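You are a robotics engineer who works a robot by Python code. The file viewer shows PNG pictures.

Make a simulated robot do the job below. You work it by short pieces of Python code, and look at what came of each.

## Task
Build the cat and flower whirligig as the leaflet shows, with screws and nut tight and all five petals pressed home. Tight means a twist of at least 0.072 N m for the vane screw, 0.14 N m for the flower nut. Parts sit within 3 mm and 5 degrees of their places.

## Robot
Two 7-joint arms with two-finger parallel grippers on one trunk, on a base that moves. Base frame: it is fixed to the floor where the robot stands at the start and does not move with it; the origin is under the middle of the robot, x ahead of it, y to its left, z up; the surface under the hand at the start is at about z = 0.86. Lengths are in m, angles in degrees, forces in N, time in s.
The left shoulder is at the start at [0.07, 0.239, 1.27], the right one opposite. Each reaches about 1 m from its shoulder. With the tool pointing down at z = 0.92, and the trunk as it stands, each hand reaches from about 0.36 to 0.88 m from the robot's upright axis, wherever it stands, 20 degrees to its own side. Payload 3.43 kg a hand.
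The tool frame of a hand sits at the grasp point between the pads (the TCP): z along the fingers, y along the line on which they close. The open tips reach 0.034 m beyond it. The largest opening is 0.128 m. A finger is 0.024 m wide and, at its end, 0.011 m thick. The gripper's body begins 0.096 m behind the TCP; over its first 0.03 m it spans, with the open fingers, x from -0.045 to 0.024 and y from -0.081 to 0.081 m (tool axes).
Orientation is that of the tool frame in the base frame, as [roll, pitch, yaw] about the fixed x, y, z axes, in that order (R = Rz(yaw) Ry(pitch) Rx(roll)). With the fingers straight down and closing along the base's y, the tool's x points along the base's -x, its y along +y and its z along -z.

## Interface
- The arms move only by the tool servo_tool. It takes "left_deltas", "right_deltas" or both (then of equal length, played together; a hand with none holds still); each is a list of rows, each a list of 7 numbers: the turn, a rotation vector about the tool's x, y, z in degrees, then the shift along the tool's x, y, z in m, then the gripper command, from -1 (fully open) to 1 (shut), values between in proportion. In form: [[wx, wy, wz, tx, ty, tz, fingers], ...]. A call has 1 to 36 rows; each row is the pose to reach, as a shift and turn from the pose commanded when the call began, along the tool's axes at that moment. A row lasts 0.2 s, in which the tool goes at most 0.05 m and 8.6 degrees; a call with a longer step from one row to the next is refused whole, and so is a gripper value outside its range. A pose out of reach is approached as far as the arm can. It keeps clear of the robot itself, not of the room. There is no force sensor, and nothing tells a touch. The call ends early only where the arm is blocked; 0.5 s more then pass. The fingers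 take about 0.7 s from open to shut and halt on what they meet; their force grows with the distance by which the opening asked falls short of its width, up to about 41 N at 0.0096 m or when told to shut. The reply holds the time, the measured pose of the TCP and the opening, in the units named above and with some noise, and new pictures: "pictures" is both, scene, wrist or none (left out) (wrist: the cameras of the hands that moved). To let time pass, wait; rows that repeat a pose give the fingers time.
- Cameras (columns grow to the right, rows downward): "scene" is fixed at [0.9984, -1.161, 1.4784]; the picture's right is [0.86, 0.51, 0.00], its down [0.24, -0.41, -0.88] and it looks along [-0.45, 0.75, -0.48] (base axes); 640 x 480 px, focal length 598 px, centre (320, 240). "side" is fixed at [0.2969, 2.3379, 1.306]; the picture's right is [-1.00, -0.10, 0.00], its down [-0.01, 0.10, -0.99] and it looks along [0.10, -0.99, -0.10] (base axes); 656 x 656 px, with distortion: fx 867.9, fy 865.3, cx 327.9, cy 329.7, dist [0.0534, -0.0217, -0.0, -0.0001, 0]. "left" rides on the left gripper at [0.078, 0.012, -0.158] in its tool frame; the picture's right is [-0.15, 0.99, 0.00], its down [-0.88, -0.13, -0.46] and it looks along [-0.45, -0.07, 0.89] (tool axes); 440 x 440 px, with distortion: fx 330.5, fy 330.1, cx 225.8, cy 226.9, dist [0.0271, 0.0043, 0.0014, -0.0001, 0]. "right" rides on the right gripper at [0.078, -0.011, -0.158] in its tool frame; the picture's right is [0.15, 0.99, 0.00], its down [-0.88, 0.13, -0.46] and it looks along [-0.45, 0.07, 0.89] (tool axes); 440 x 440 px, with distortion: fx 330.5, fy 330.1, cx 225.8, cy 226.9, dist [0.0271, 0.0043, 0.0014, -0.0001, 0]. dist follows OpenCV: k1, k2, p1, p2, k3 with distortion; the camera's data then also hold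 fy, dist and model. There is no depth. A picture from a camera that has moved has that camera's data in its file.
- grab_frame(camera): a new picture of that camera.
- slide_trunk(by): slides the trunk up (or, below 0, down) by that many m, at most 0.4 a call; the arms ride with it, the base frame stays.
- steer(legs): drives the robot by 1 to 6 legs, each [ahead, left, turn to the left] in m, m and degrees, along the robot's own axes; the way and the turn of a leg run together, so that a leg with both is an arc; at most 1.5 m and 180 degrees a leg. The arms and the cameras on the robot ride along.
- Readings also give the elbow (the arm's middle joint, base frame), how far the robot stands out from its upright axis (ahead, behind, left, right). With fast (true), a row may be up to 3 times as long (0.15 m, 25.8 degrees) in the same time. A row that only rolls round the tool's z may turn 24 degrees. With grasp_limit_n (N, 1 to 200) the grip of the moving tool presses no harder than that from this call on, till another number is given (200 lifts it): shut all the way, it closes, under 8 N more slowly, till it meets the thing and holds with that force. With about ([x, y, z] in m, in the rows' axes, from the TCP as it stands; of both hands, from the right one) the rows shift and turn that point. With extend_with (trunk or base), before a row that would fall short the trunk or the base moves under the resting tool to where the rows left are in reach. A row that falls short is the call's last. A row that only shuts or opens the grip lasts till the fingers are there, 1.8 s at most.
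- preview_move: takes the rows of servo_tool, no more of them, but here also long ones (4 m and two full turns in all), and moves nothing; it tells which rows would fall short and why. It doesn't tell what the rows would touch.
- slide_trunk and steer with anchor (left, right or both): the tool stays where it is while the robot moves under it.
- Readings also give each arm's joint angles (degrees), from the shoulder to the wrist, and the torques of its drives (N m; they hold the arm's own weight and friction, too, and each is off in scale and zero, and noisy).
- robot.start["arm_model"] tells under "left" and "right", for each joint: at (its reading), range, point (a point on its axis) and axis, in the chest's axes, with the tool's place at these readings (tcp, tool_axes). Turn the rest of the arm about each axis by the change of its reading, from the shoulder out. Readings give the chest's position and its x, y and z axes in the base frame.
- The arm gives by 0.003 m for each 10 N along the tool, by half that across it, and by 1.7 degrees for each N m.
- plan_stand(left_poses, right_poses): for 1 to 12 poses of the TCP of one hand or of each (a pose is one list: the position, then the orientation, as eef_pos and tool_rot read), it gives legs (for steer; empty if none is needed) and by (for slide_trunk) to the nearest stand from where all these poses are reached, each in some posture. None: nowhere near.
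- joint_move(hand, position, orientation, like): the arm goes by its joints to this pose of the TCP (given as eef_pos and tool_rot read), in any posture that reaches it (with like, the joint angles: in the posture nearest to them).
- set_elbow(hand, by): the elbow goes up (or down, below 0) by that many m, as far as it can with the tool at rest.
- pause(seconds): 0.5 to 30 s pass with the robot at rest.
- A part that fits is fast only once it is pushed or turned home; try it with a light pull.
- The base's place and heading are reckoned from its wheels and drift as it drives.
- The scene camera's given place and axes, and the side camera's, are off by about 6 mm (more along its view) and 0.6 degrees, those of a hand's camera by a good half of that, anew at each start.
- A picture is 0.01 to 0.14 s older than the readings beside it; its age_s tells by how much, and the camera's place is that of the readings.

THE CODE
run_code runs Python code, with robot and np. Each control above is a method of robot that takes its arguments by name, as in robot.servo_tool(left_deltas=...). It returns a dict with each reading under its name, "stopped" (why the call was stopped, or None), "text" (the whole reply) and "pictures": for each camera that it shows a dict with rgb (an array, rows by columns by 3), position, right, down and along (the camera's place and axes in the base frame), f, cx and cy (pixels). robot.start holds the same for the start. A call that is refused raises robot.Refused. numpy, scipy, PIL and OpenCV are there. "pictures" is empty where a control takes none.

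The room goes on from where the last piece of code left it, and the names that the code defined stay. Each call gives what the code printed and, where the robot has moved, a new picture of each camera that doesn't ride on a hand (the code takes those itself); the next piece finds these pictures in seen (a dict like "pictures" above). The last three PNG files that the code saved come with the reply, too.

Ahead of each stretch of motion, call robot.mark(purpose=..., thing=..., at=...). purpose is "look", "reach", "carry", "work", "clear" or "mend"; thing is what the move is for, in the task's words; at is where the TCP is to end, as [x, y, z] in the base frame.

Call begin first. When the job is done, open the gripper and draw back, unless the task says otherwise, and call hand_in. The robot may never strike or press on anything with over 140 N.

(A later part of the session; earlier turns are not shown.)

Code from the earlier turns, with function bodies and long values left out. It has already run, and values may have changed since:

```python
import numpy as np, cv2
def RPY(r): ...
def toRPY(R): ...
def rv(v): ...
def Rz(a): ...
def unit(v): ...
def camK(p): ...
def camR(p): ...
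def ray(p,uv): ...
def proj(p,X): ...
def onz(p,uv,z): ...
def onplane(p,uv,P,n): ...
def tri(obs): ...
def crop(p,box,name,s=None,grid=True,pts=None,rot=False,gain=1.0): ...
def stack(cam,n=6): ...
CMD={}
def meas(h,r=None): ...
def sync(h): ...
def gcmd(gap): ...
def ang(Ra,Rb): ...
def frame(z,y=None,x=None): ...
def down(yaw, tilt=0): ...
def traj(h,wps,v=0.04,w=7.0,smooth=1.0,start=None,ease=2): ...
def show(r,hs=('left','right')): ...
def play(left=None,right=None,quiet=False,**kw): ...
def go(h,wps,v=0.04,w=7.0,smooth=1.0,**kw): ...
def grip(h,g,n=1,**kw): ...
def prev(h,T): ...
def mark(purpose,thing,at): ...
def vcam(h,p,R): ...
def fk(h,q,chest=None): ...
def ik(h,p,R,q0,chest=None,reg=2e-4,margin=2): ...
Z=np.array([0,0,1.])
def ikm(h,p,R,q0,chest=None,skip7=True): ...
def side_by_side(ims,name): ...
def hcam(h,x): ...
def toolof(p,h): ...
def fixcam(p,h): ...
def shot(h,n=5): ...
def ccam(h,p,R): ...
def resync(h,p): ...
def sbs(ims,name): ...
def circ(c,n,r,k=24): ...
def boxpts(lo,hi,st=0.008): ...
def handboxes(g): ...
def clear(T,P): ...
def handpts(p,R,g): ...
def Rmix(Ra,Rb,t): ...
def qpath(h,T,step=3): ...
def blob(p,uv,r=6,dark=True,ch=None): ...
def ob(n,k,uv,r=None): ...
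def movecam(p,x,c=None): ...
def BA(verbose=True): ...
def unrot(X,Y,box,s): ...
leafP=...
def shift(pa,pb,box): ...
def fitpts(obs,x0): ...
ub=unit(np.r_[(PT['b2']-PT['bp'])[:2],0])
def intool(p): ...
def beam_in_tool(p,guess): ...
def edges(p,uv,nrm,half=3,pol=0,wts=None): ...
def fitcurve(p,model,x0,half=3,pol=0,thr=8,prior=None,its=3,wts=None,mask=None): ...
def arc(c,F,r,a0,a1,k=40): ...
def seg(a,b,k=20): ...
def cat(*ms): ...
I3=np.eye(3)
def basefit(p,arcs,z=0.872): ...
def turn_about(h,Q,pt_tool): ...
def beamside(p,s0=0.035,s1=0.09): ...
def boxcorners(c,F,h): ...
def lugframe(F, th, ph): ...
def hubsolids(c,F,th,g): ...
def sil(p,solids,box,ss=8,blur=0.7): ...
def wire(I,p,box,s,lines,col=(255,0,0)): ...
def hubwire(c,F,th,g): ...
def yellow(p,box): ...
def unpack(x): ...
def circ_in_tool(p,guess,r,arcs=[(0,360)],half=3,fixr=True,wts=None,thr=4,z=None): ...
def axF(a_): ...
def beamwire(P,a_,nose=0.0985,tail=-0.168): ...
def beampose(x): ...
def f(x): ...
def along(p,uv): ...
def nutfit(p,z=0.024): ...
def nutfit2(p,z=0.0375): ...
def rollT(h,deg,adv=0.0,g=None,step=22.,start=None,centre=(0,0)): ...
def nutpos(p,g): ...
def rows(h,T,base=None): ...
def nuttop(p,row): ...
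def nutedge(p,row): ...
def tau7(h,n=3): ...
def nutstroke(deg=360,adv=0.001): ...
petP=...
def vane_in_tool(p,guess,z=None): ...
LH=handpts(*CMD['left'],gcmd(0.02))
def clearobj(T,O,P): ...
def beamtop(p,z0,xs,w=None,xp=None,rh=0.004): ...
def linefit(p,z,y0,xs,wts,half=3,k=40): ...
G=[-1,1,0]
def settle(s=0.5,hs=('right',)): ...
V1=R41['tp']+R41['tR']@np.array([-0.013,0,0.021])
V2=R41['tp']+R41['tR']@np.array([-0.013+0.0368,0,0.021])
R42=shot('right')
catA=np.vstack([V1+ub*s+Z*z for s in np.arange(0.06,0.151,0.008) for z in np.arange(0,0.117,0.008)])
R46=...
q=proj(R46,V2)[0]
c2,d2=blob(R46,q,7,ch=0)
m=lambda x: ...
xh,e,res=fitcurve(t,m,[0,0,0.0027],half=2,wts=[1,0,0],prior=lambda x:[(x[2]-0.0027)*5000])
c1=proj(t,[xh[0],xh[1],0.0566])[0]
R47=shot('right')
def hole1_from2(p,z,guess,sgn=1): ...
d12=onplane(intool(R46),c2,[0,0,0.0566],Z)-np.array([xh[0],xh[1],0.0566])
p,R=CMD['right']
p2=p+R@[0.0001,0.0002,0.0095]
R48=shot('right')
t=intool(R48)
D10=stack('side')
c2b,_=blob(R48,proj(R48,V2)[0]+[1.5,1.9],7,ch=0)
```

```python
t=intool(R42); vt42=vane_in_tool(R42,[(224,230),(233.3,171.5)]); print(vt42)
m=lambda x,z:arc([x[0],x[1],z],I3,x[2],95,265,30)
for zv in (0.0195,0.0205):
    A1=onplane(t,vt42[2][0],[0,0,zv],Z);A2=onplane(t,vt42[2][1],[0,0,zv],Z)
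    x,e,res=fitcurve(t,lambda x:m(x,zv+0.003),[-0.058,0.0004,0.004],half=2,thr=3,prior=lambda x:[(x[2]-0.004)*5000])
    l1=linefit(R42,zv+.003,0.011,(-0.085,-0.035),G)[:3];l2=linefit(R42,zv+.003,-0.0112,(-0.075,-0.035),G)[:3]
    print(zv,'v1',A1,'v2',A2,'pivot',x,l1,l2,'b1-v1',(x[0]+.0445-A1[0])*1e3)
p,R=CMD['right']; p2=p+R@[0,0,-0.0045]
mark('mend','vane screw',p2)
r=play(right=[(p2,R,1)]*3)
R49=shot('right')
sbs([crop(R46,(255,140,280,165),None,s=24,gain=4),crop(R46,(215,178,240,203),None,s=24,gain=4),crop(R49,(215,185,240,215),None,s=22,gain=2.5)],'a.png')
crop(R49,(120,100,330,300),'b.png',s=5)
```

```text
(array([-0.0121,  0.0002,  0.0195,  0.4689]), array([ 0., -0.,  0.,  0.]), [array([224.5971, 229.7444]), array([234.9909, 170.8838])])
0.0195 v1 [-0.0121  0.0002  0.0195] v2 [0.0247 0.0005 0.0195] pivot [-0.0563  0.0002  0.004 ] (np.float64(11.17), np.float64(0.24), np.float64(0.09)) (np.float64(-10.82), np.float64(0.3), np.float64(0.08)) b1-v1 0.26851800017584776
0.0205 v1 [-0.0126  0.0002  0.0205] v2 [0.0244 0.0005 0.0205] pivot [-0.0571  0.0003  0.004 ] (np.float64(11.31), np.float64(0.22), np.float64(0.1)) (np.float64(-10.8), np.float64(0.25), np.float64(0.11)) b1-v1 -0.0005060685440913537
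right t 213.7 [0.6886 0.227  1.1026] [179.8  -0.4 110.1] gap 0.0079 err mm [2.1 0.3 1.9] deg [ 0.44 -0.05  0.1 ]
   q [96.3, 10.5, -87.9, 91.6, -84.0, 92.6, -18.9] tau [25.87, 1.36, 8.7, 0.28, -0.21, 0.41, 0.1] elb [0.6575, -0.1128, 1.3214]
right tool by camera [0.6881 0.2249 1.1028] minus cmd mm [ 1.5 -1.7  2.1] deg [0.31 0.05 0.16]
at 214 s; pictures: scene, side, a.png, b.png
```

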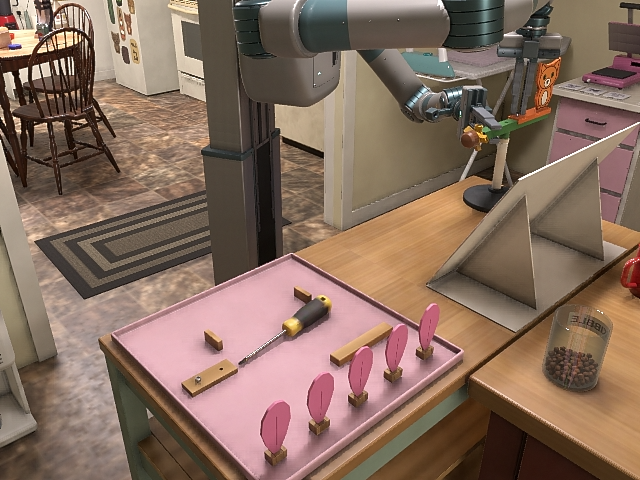

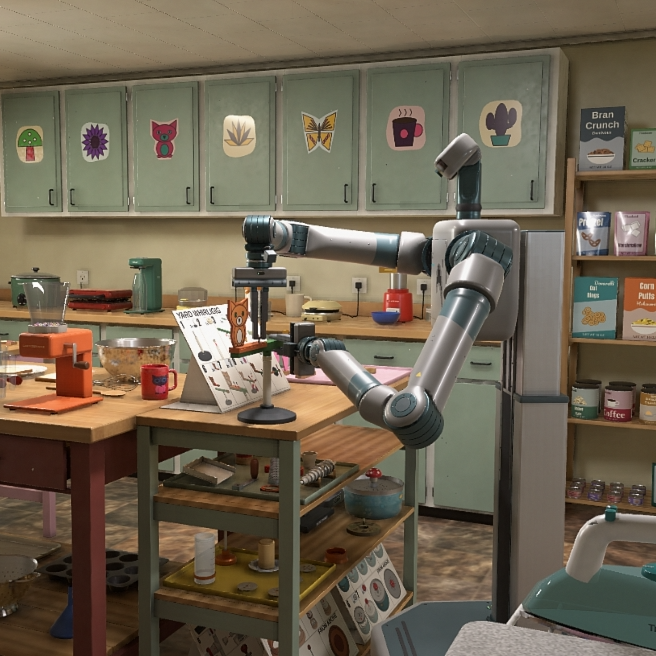

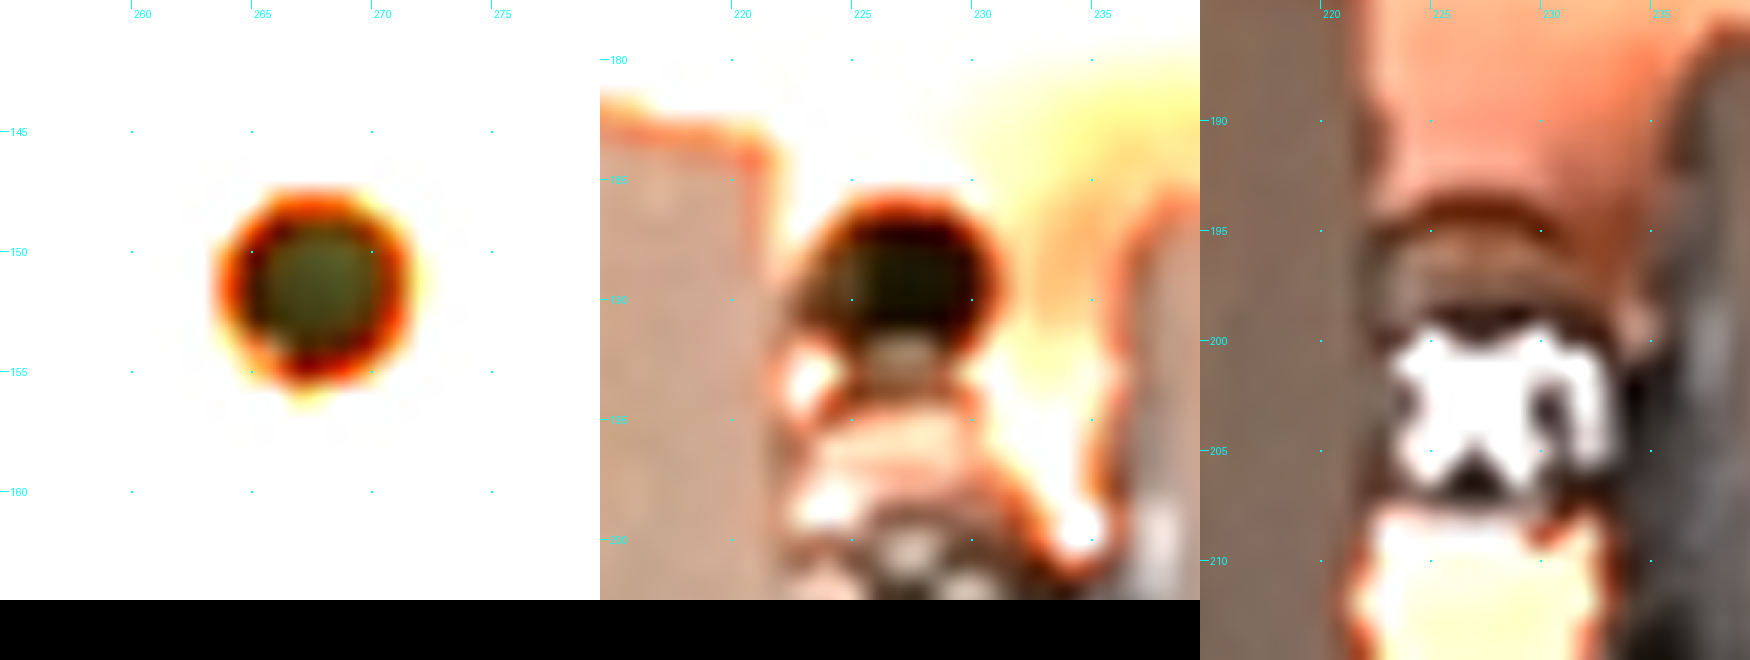

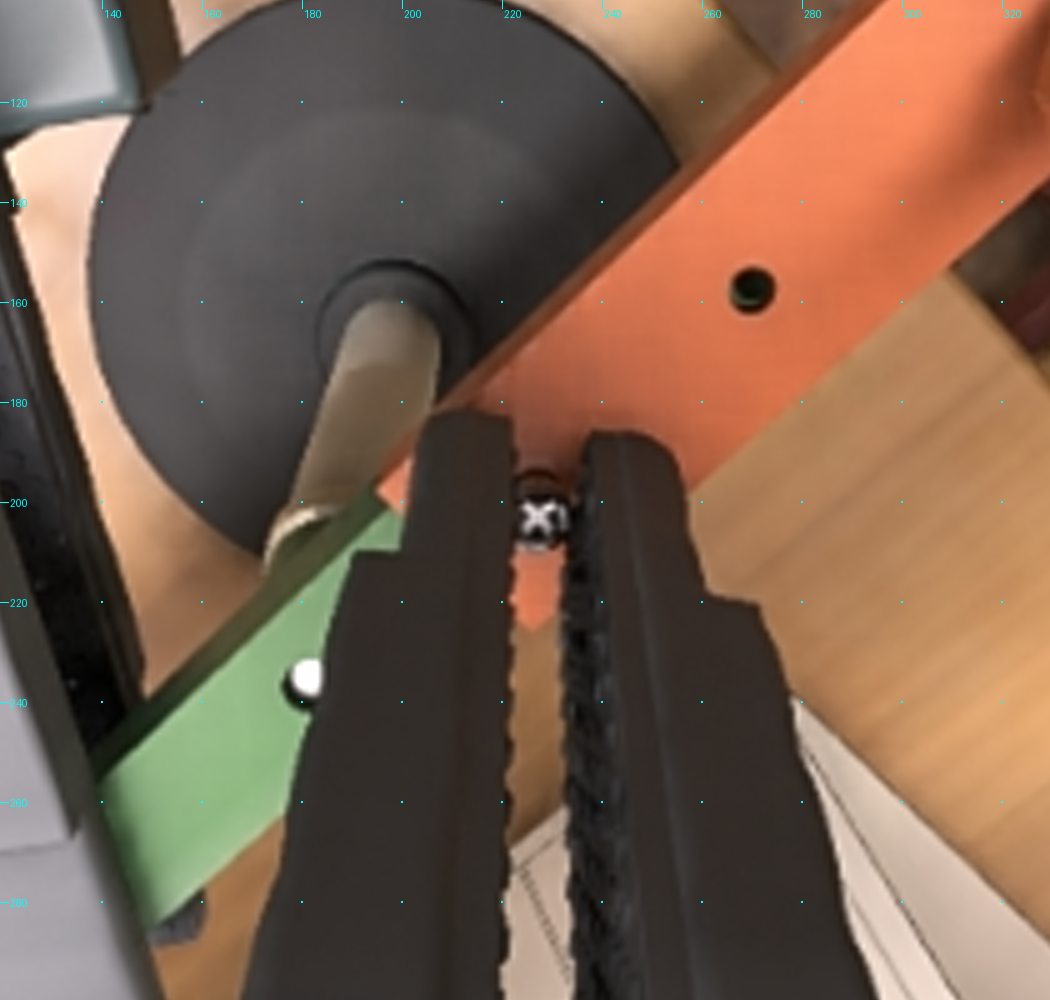

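```python
def holes(p,z,g2,gp,show_=False):
    t=intool(p); c2,_=blob(p,g2,7,ch=0); A2=onplane(t,c2,[0,0,z],Z)
    P0=onplane(t,gp,[0,0,z+.003],Z)
    x,e,res=fitcurve(t,lambda x:arc([x[0],x[1],z+.003],I3,x[2],170,275,20),[P0[0],P0[1],0.004],half=2,thr=3,prior=lambda x:[(x[2]-0.004)*20000])
    Pv=np.array([x[0],x[1],z+.003]); d=unit((A2-Pv)*[1,1,0])
    print(z,'v2',A2,'pivot',Pv,'dist',np.linalg.norm((A2-Pv)[:2]),'dir',np.degrees(np.arctan2(d[1],d[0])),'b1',Pv+d*0.0445,'v1',A2-d*0.0368); return e
for z in (0.041,0.0425): e=holes(R49,z,(270,157.3),(181.5,237))
print(proj(R46,V1-ub*0.0445-Z*0.003),proj(R47,V1-ub*0.0445-Z*0.003))
sbs([crop(R49,(258,145,283,170),None,s=24,gain=3),crop(R48,(258,145,283,170),None,s=24,gain=3),crop(R49,(168,225,193,250),None,s=24,pts=e)],'a.png')
sbs([crop(R47,(160,140,290,250),None,s=6),crop(R49,(160,140,290,250),None,s=6)],'b.png')
```

```text
0.041 v2 [0.0295 0.0217 0.041 ] pivot [-0.0346 -0.0264  0.044 ] dist 0.08010309175453585 dir 36.91049081410464 b1 [0.001  0.0003 0.044 ] v1 [ 0.0001 -0.0004  0.041 ]
0.0425 v2 [0.0291 0.0219 0.0425] pivot [-0.0354 -0.0266  0.0455] dist 0.0807419932449594 dir 36.92752983860627 b1 [0.0002 0.0002 0.0455] v1 [-0.0003 -0.0002  0.0425]
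[[182.5984 226.8329]] [[181.4318 235.1381]]
at 214 s; pictures: a.png, b.png
```

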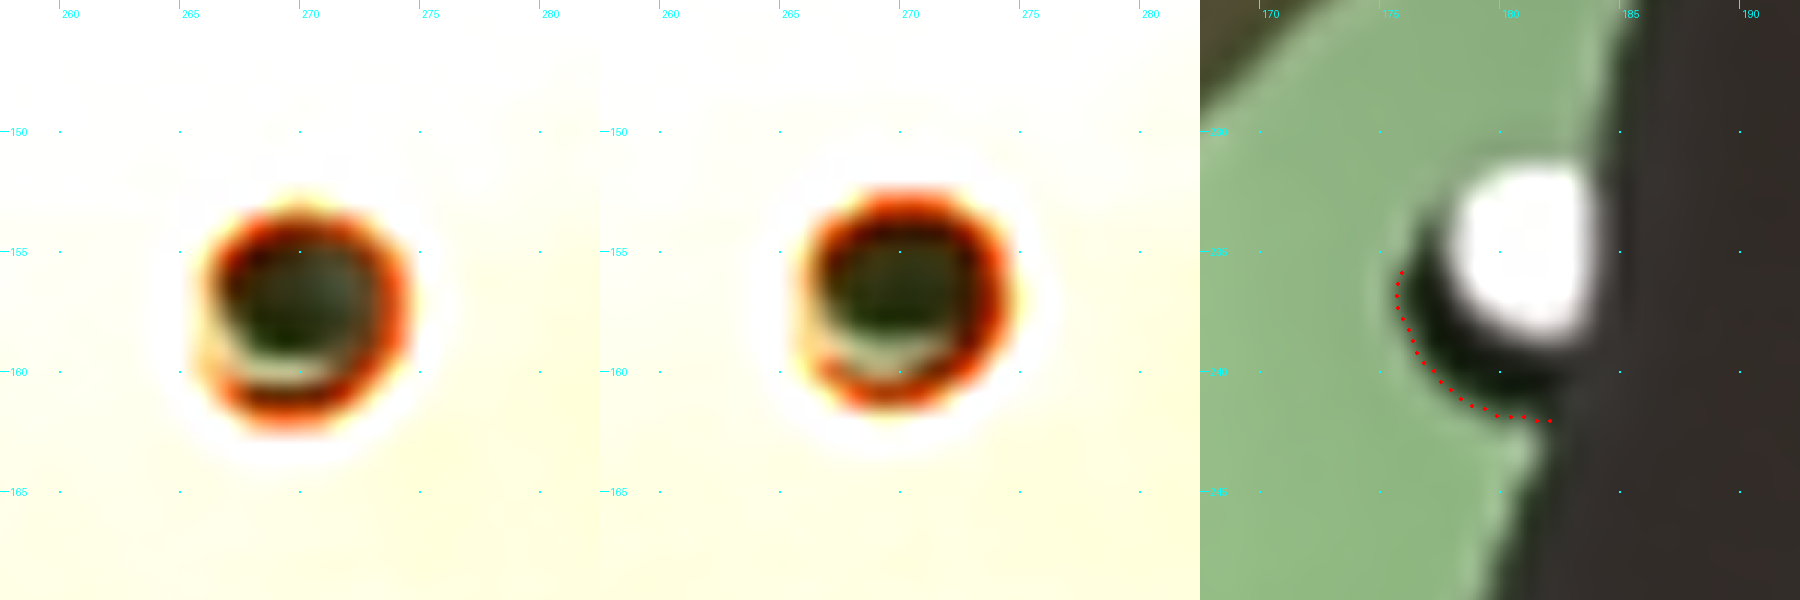

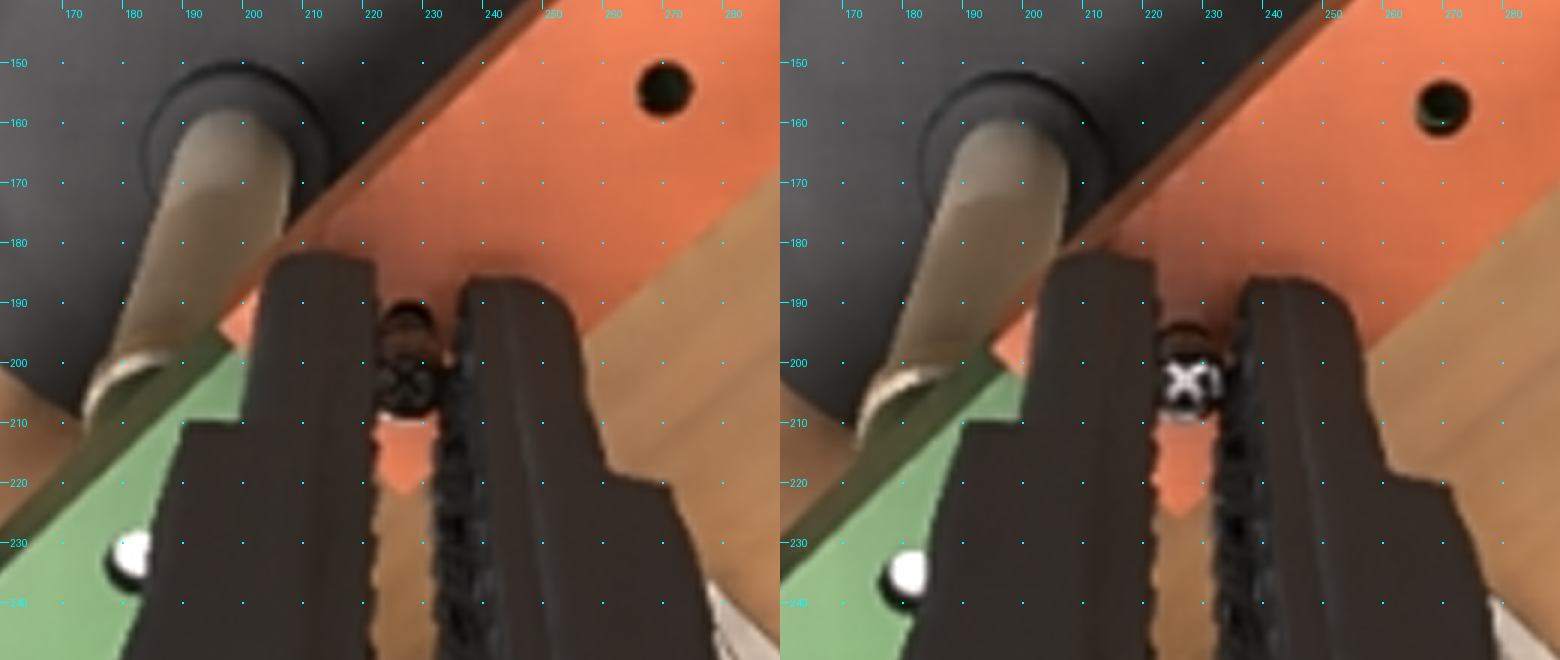

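```python
p,R=CMD['right']; p2=p+R@[0.0012,0.0003,-0.0004]; p3=p2+R@[0.0002,0,0.0016]
mark('mend','vane screw',p3)
r=play(right=[(p+R@[0.0006,0.0002,-0.0004],R,1),(p2,R,1),(p2,R,1),(p3,R,1),(p3,R,1),(p3,R,1)])
R50=shot('right')
for z in (0.041,0.0425): e=holes(R50,z,(270,158),(181.5,238))
sbs([crop(R50,(258,145,283,170),None,s=24,gain=3),crop(R50,(215,185,240,215),None,s=22,gain=2.5)],'a.png')
```

```text
right t 215.0 [0.6887 0.2275 1.1024] [179.9  -0.1 110.1] gap 0.0079 err mm [ 2.4 -0.6  2.9] deg [ 0.13 -0.06  0.1 ]
   q [96.3, 10.4, -88.0, 91.4, -84.0, 92.7, -18.9] tau [24.38, 0.09, 8.57, -0.53, -0.33, -0.07, 0.04] elb [0.6584, -0.1112, 1.3207]
right tool by camera [0.6879 0.2266 1.1024] minus cmd mm [ 1.5 -1.5  3. ] deg [ 0.24 -0.06  0.1 ]
0.041 v2 [0.0294 0.0216 0.041 ] pivot [-0.0347 -0.0265  0.044 ] dist 0.08012432357132646 dir 36.8838222595532 b1 [0.0009 0.0002 0.044 ] v1 [ 0.     -0.0005  0.041 ]
0.0425 v2 [0.0291 0.0219 0.0425] pivot [-0.0355 -0.0266  0.0455] dist 0.08075108498656877 dir 36.89961272120484 b1 [0.0001 0.0001 0.0455] v1 [-0.0004 -0.0002  0.0425]
at 215 s; pictures: scene, side, a.png
```

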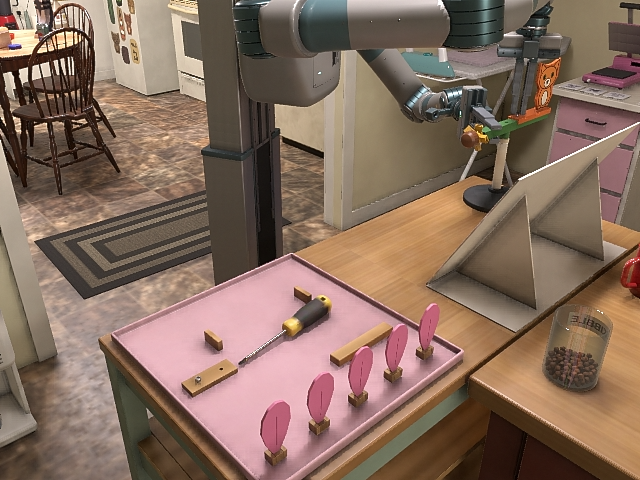

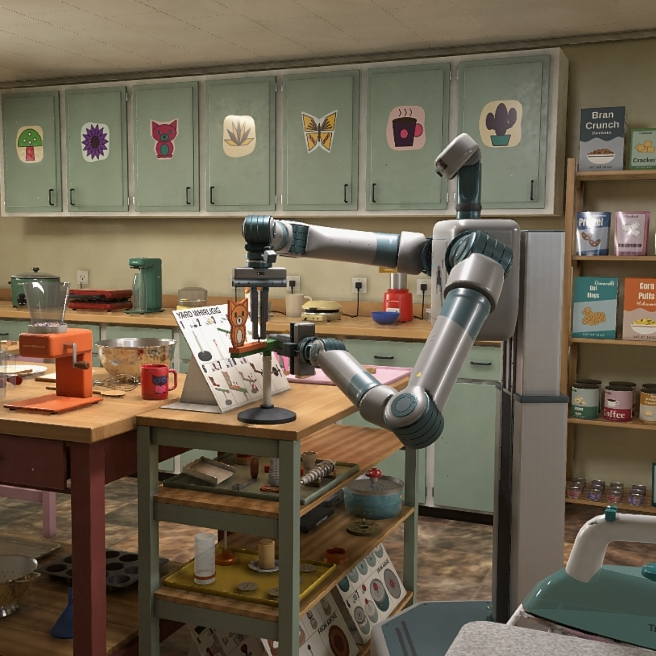

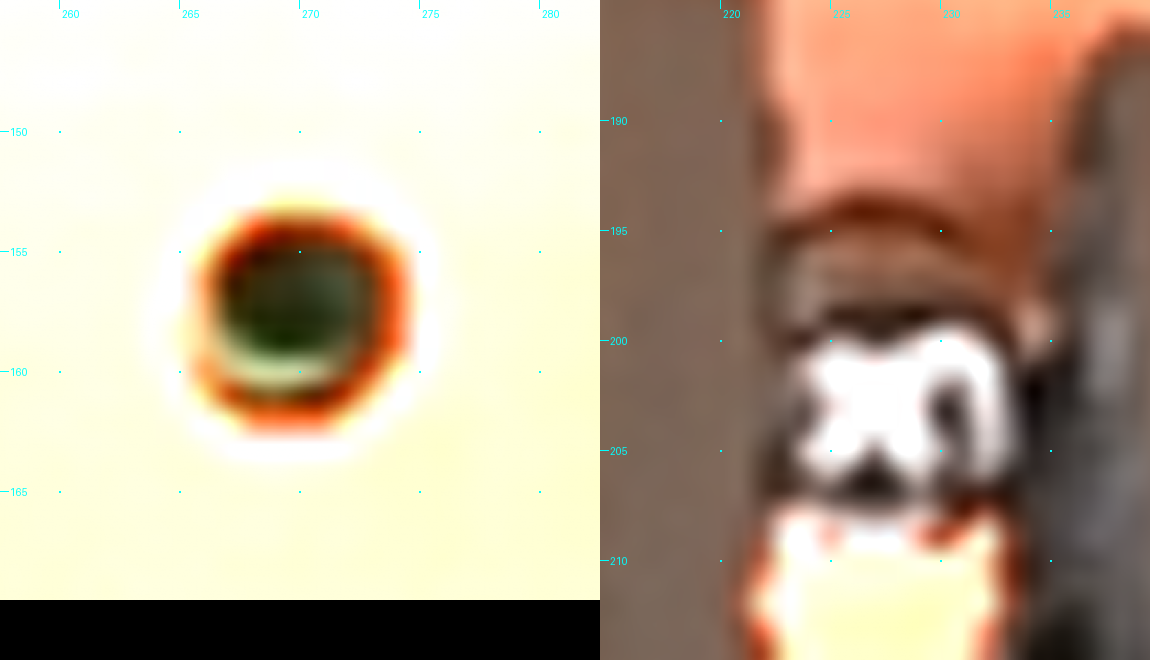

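```python
print('before contact');holes(R47,0.0465,(270.3,154.5),(182.5,233.5))
p,R=CMD['right']; p2=p+R@[-0.0007,0,0]
T=[(p2,R,1)]+rollT('right',170,0.0005,step=20,start=(p2,R),centre=(0.0004,0))
print(clear(T,catA),clear(T,LH))
mark('work','vane screw',T[-1][0])
r=play(right=T)
R51=shot('right'); D11=stack('side')
crop(R51,(150,130,310,290),'a.png',s=7)
sbs([crop(D10,(240,320,280,355),None,s=22),crop(D11,(240,320,280,355),None,s=22)],'b.png')
```

```text
before contact
0.0465 v2 [0.0301 0.0224 0.0465] pivot [-0.0349 -0.0264  0.0495] dist 0.08133378581163218 dir 36.87234402245213 b1 [0.0006 0.0003 0.0495] v1 [0.0007 0.0003 0.0465]
(np.float64(0.0226), 11, 'body') (np.float64(0.0351), 5, 'f2b')
right t 218.0 [0.6872 0.2296 1.1001] [-179.9   -0.2  -60.1] gap 0.0081 err mm [0.9 1.5 1.1] deg [-0.12 -0.19 -0.1 ]
   q [102.0, 9.9, -96.5, 91.4, -78.7, 85.5, 150.5] tau [29.43, 0.76, 10.71, -1.84, -0.2, -0.09, 0.13] elb [0.6544, -0.106, 1.3579]
right tool by camera [0.6882 0.2291 1.099 ] minus cmd mm [ 2.  1. -0.] deg [-0.07 -0.29 -0.16]
at 218 s; pictures: scene, side, a.png, b.png
```

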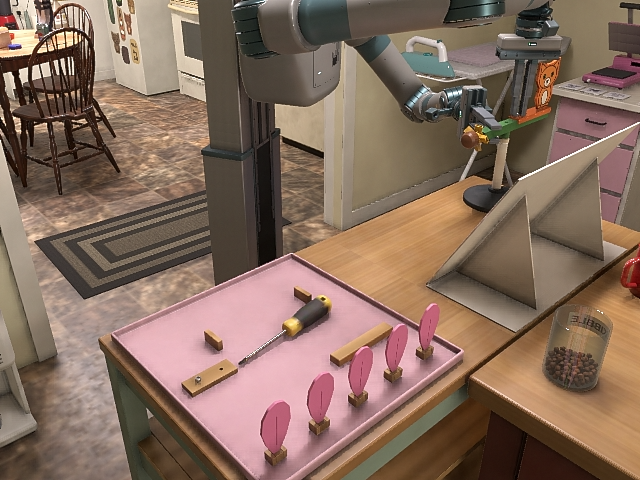

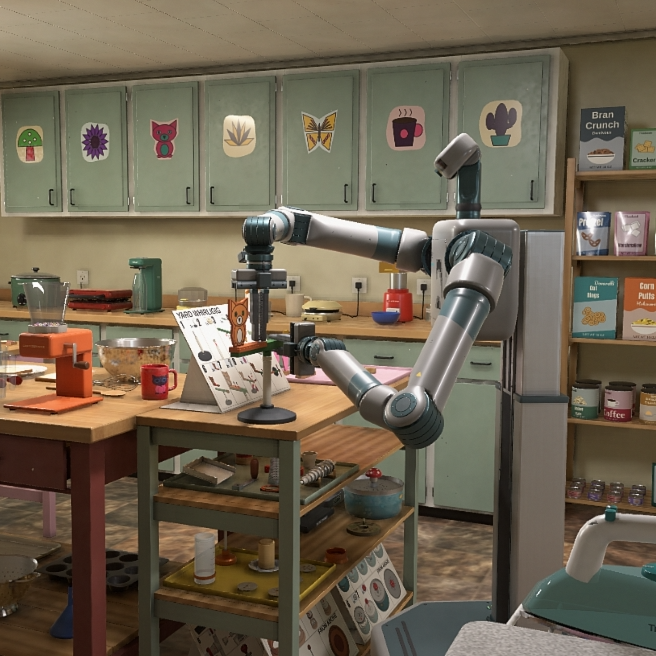

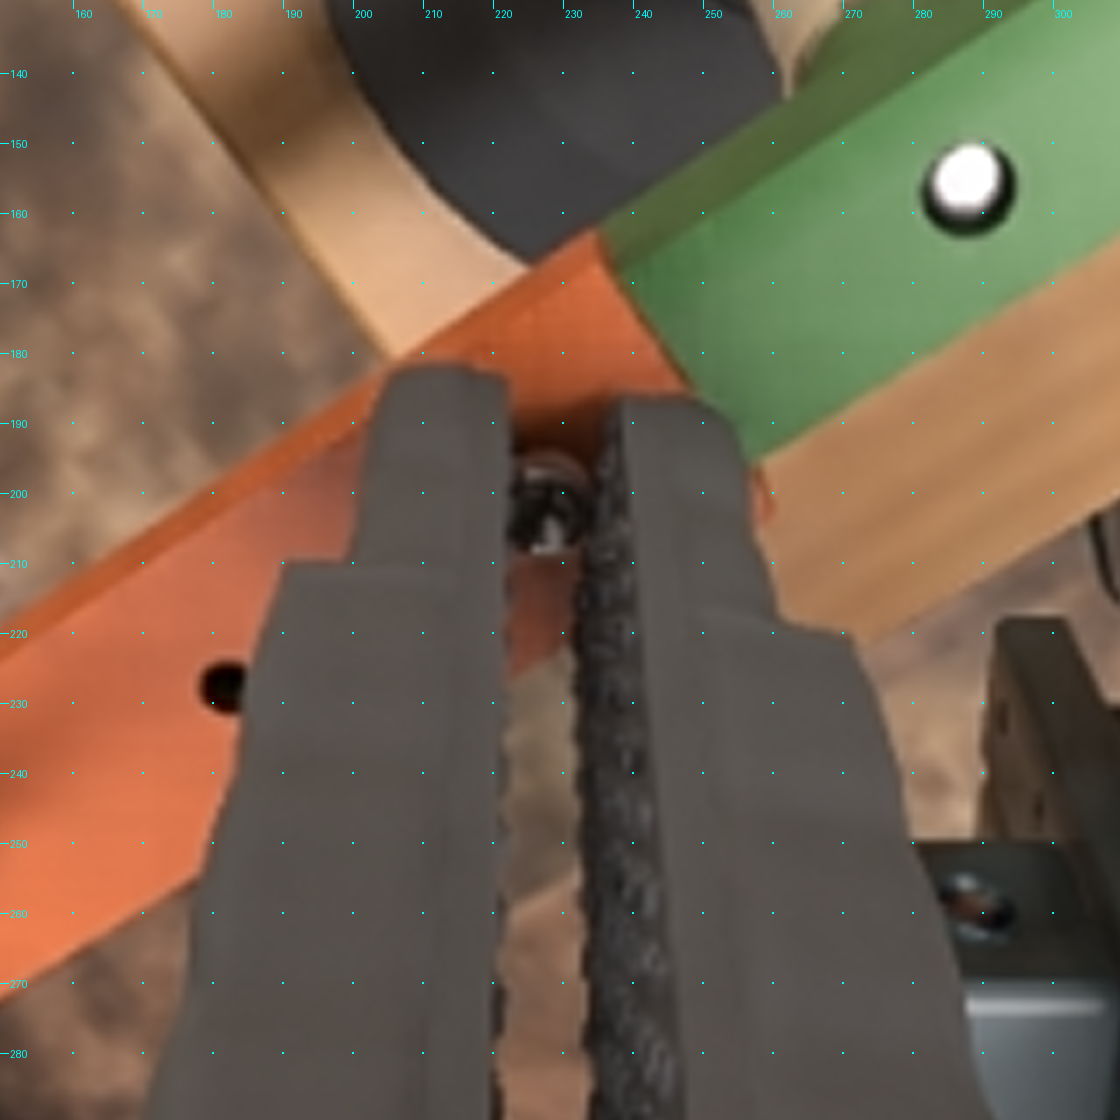

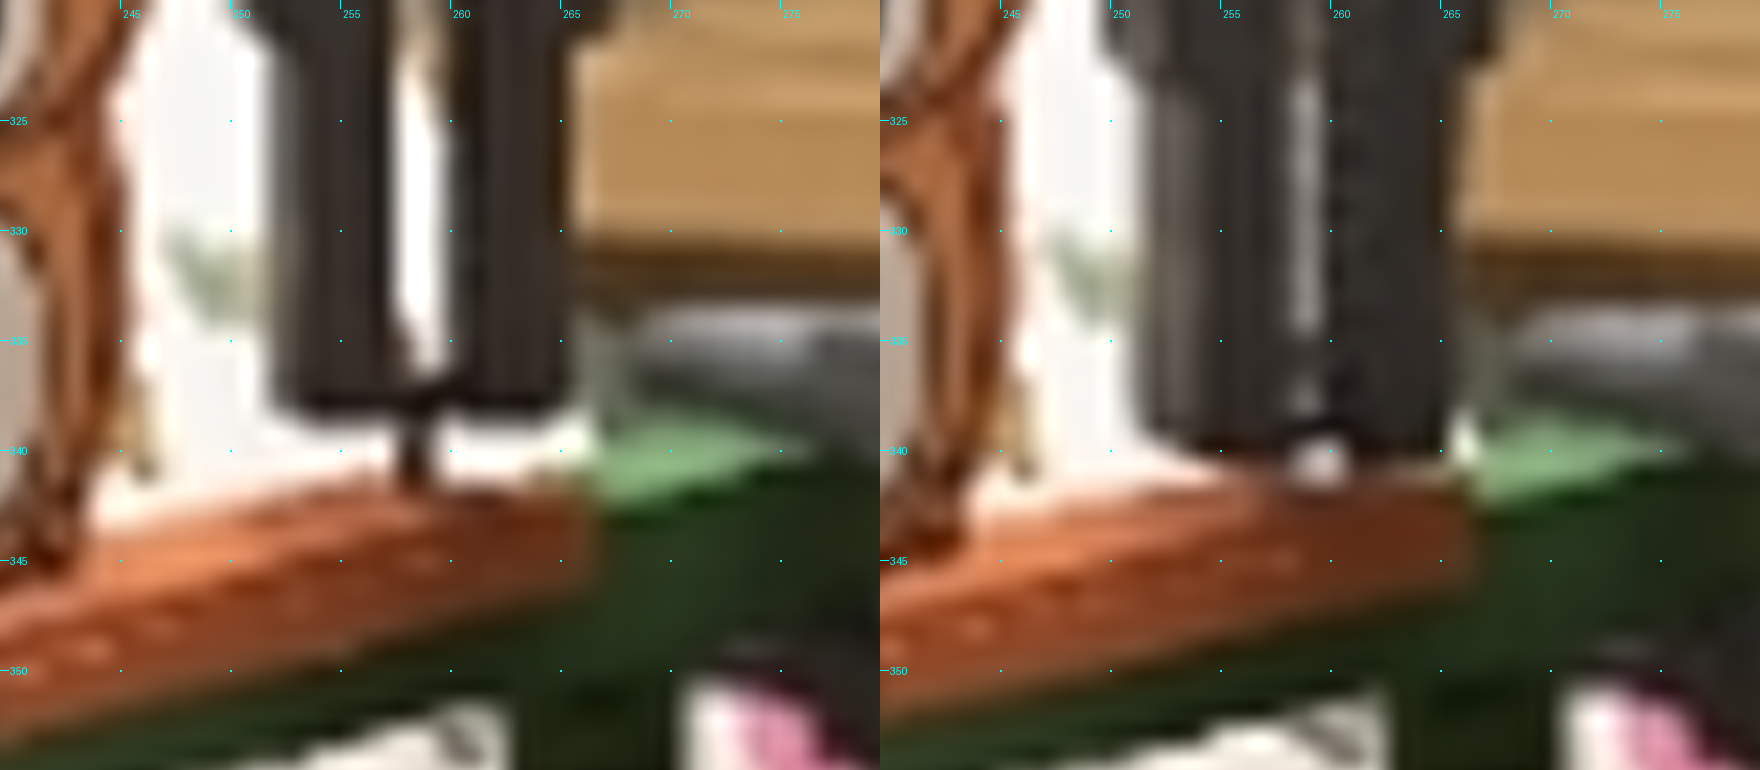

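```python
p,R=CMD['right']; p2=p+R@[0,0,0.003]
mark('work','vane screw',p2)
r=play(right=[(p+R@[0,0,0.001],R,1),(p+R@[0,0,0.002],R,1),(p2,R,1),(p2,R,1)])
R52=shot('right'); D12=stack('side')
sbs([crop(R51,(210,180,245,215),None,s=20,gain=2),crop(R52,(210,180,245,215),None,s=20,gain=2)],'a.png')
print(shift(R51,R52,(275,140,302,170)))
```

```text
right t 218.9 [0.687  0.2297 1.0998] [-179.8   -0.2  -60.1] gap 0.0081 err mm [0.7 1.6 3.8] deg [-0.07 -0.27 -0.1 ]
   q [101.9, 9.9, -96.5, 91.5, -78.9, 85.4, 150.5] tau [25.18, -0.2, 8.67, -0.82, 0.21, 0.21, 0.08] elb [0.6544, -0.106, 1.3579]
right tool by camera [0.688  0.2292 1.0987] minus cmd mm [1.8 1.1 2.7] deg [-0.05 -0.4  -0.12]
(array([-0.0244, -0.1419], dtype=float32), 0.9924892847020629)
at 219 s; pictures: scene, side, a.png
```

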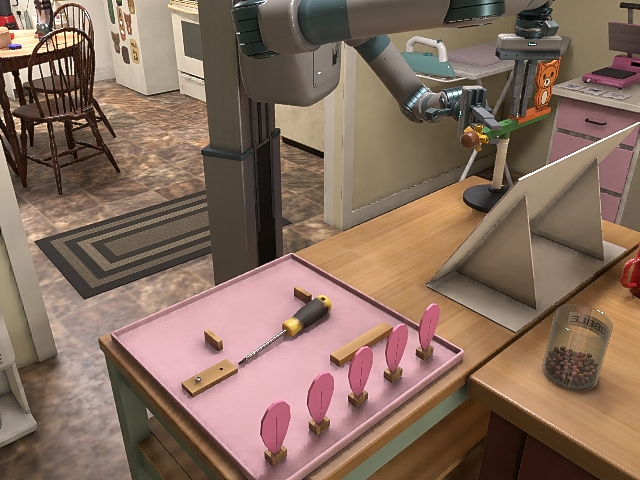

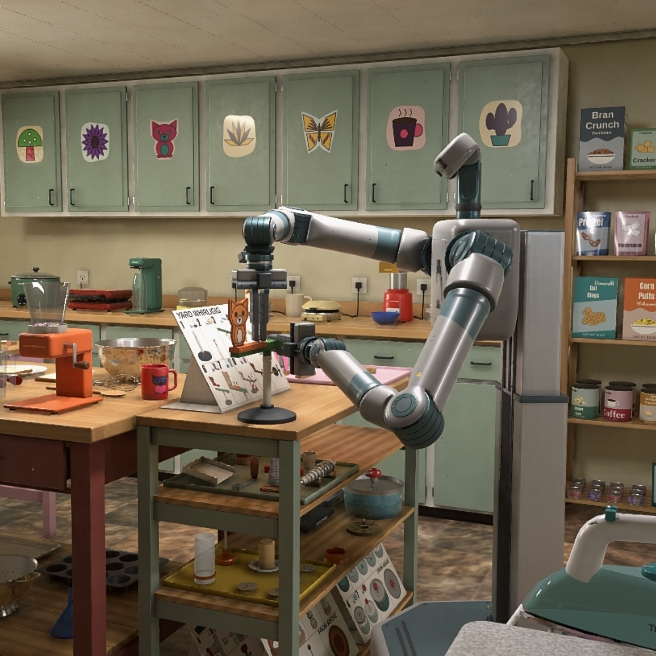

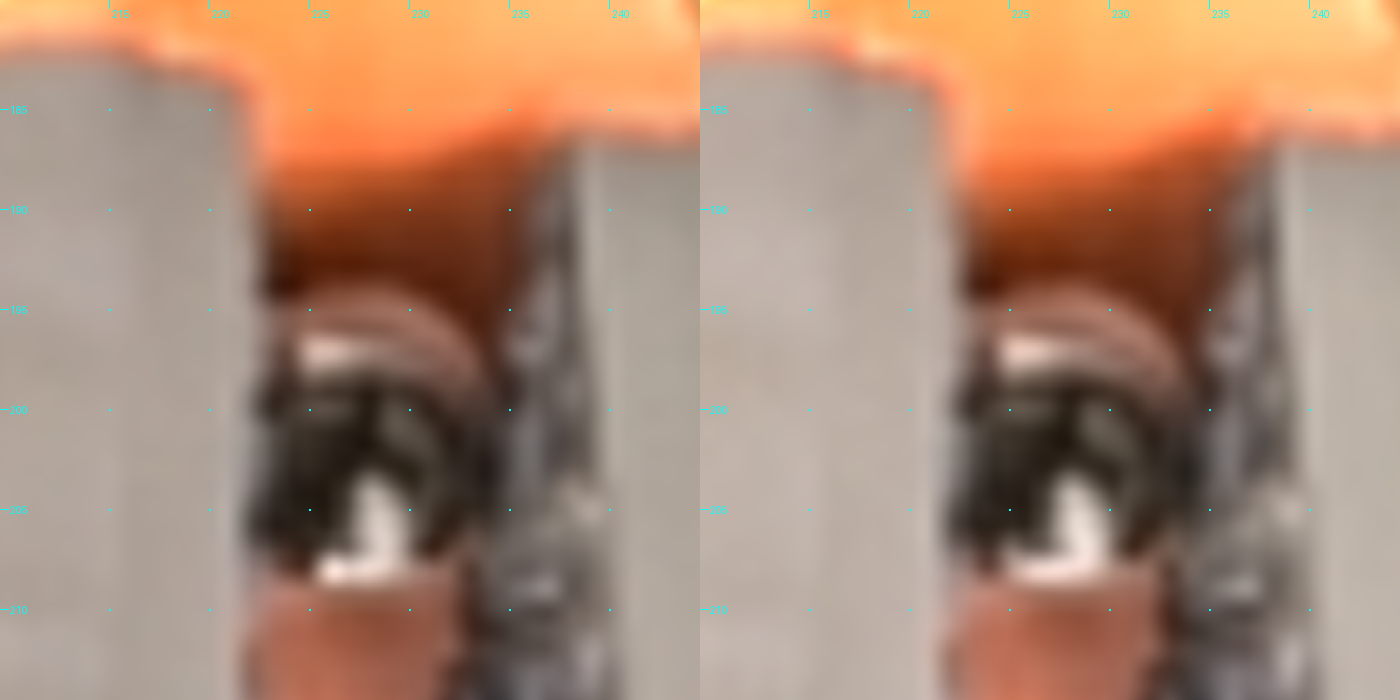

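```python
p,R=CMD['right']; p2=p+R@[0,0,-0.0048]
mark('work','vane screw',p2)
r=play(right=[(p+R@[0,0,-0.002],R,1),(p+R@[0,0,-0.004],R,1),(p2,R,1),(p2,R,1)])
R53=shot('right')
print(shift(R52,R53,(275,140,302,170)),shift(R52,R53,(222,192,234,212)))
```

```text
right t 219.9 [0.6873 0.2294 1.1008] [-179.7   -0.2  -60.1] gap 0.0081 err mm [1.  1.3 0. ] deg [-0.02 -0.36 -0.1 ]
   q [102.1, 10.1, -96.4, 91.7, -78.7, 85.4, 150.5] tau [29.59, 2.37, 10.58, -0.72, 0.1, 0.68, 0.1] elb [0.6512, -0.1126, 1.3586]
right tool by camera [0.688  0.2287 1.1016] minus cmd mm [1.8 0.5 0.8] deg [-0.01 -0.32 -0.07]
(array([-0.4519, -0.1197], dtype=float32), 0.9541691842313694) (array([ 0.2988, -0.0547], dtype=float32), 0.9146254416758479)
at 220 s; pictures: scene, side
```

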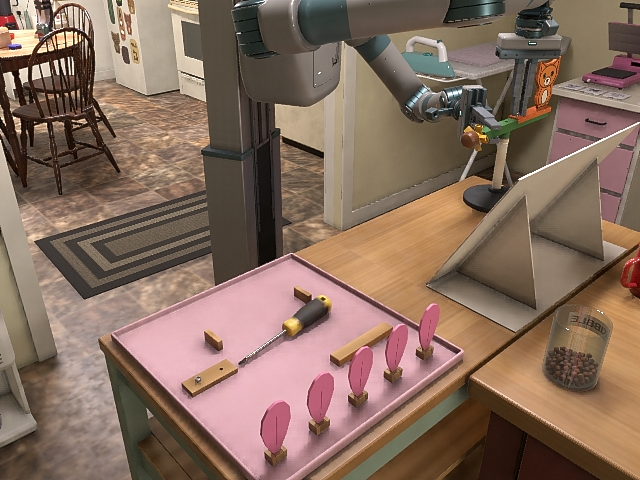

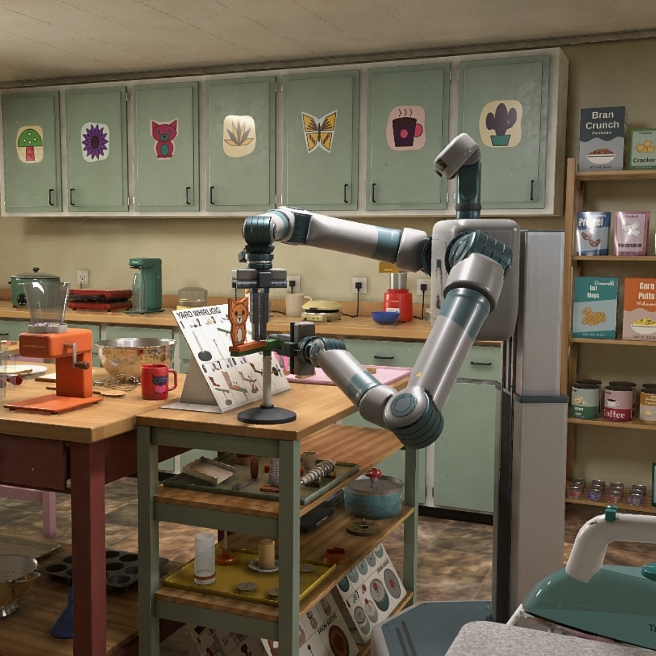

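```python
D13=stack('side')
print('tail',shift(D12,D13,(226,325,246,360)),'fingers',shift(D12,D13,(246,312,270,338)))
p,R=CMD['right']; p2=p+R@[0,0,0.0018]
mark('clear','vane screw',p2+[0,0,0.03])
play(right=[(p2,R,1),(p2,R,gcmd(0.018)),(p2,R,gcmd(0.018))],quiet=True)
r=go('right',[(p2+[0,0,0.03],None,gcmd(0.02))],v=0.015,smooth=0.5)
R54=shot('right'); D14=stack('side'); S8=stack('scene')
sbs([crop(R54,(170,140,300,240),None,s=7,gain=1.5),crop(D14,(240,320,280,355),None,s=20)],'a.png')
```

```text
tail (array([-0.043 , -0.7584], dtype=float32), 0.9903841715783727) fingers (array([ 0.0113, -0.2075], dtype=float32), 0.997779970391806)
right t 222.4 [0.6892 0.2271 1.1317] [-179.9   -0.1  -60.1] gap 0.0217 err mm [ 2.9 -1.   2.7] deg [-0.04 -0.14 -0.1 ]
   q [104.2, 10.0, -94.8, 90.4, -76.3, 87.7, 149.6] tau [27.24, 0.85, 9.97, -0.53, -0.3, 0.0, 0.08] elb [0.6467, -0.1138, 1.3747]
right tool by camera [0.6891 0.229  1.1317] minus cmd mm [2.9 0.9 2.7] deg [-0.08 -0.14  0.02]
at 222 s; pictures: scene, side, a.png
```

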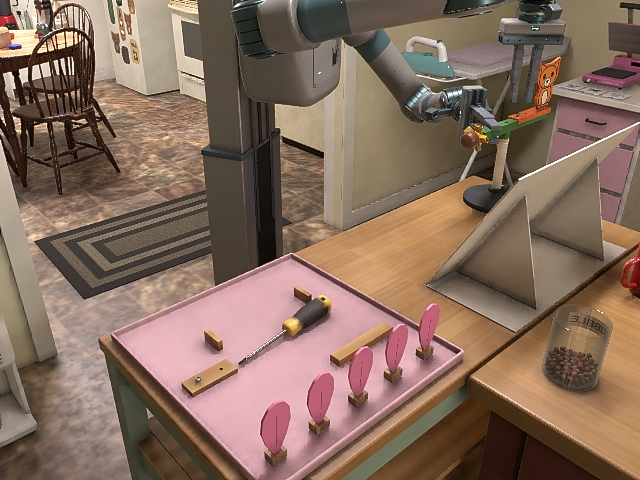

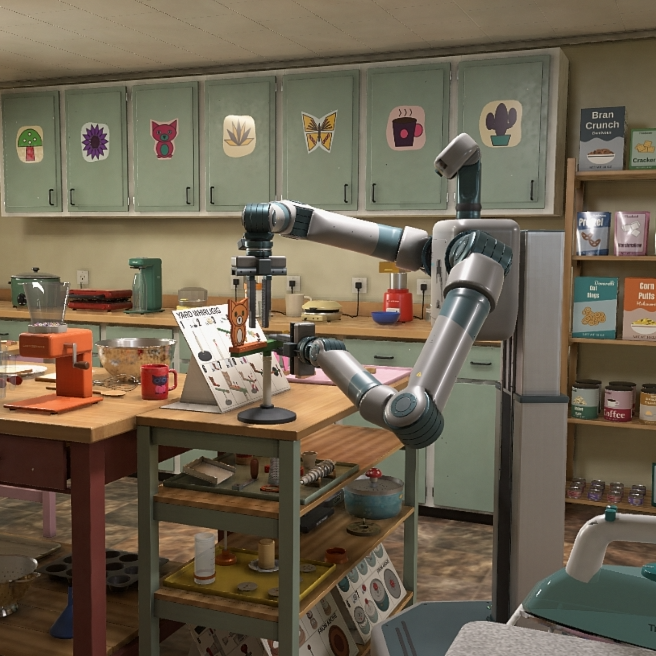

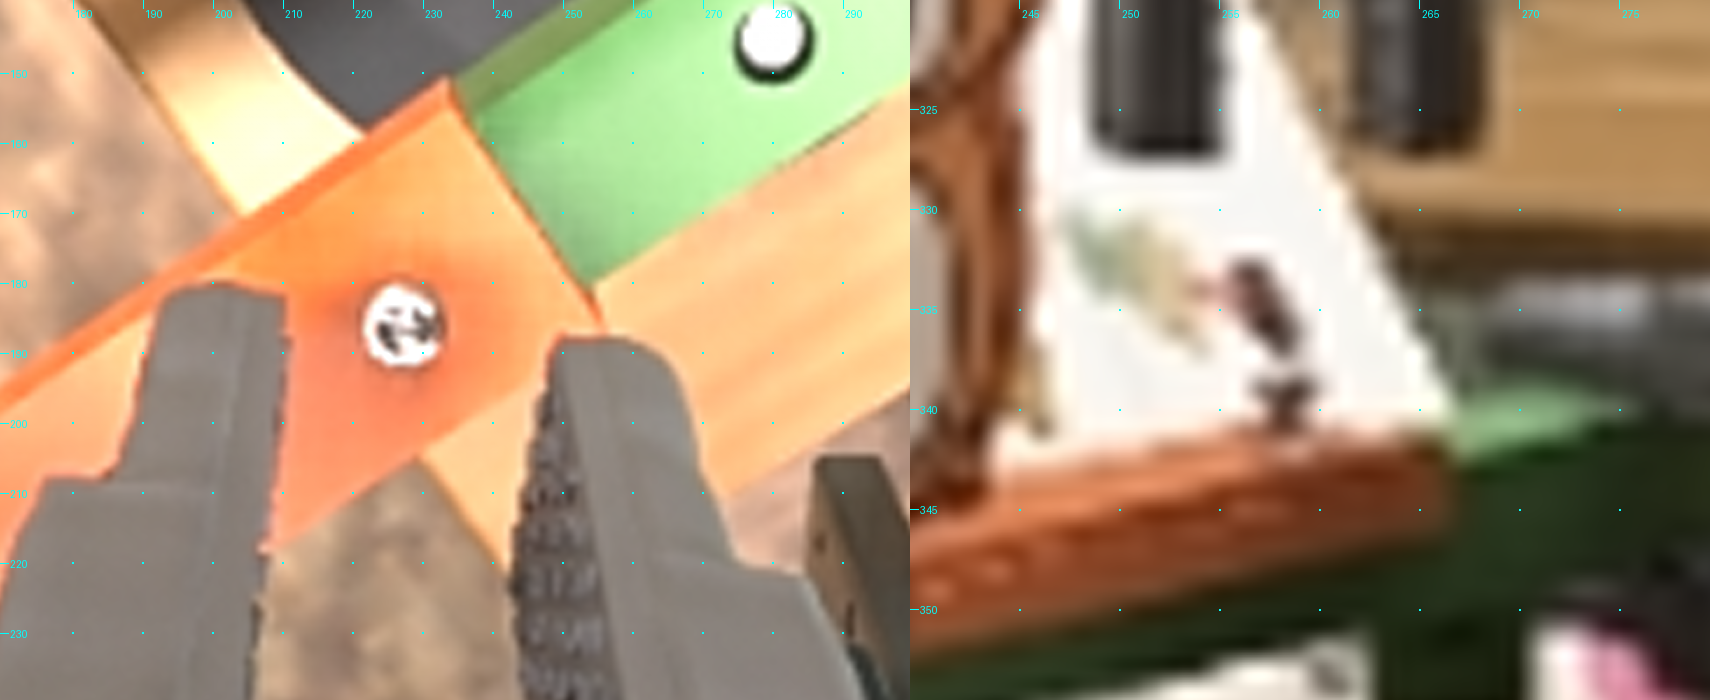

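```python
p0,R0_=CMD['right']; Rs=down(-62); ps=np.array([0.4955,-0.6872,0.965])
T=traj('right',[(p0+[0,0,0.065],down(128),None,0.75),(np.array([0.60,-0.10,1.19]),down(190),None),(np.array([0.54,-0.45,1.10]),down(255),None),(ps+[0.005,0.03,0.05],Rs,gcmd(0.02)),(ps,Rs,None,0.7)],v=0.043,w=8,smooth=1.1)
print(len(T),clear(T,leafP),clear(T,LH),clear(T,catA),clear(T,petP))
pv=prev('right',T)
if 'every row' in pv['text']:
    mark('reach','vane screw',ps)
    r=play(right=T); R55=shot('right')
    crop(R55,(190,145,260,215),'a.png',s=12,pts=proj(R55,[0.4955,-0.6872,0.8808]))
```

```text
30 (np.float64(0.1936), 15, 'f1') (np.float64(0.0304), 0, 'f1b') (np.float64(0.0293), 1, 'f2b') (np.float64(0.1304), 29, 'body')
every row is in reach
right t 229.6 [ 0.4964 -0.6858  0.9635] [179.7  -0.1 118.1] gap 0.0195 err mm [ 0.9  1.4 -1.5] deg [ 0.23 -0.22  0.1 ]
   q [95.1, 111.0, -103.9, 85.4, -90.9, 80.6, -133.5] tau [-0.89, -2.29, 10.35, 1.2, -0.26, 0.07, 0.15] elb [0.1809, -0.5661, 1.2554]
right tool by camera [ 0.4951 -0.6863  0.9642] minus cmd mm [-0.4  0.9 -0.8] deg [0.12 0.02 0.13]
at 230 s; pictures: scene, side, a.png
```

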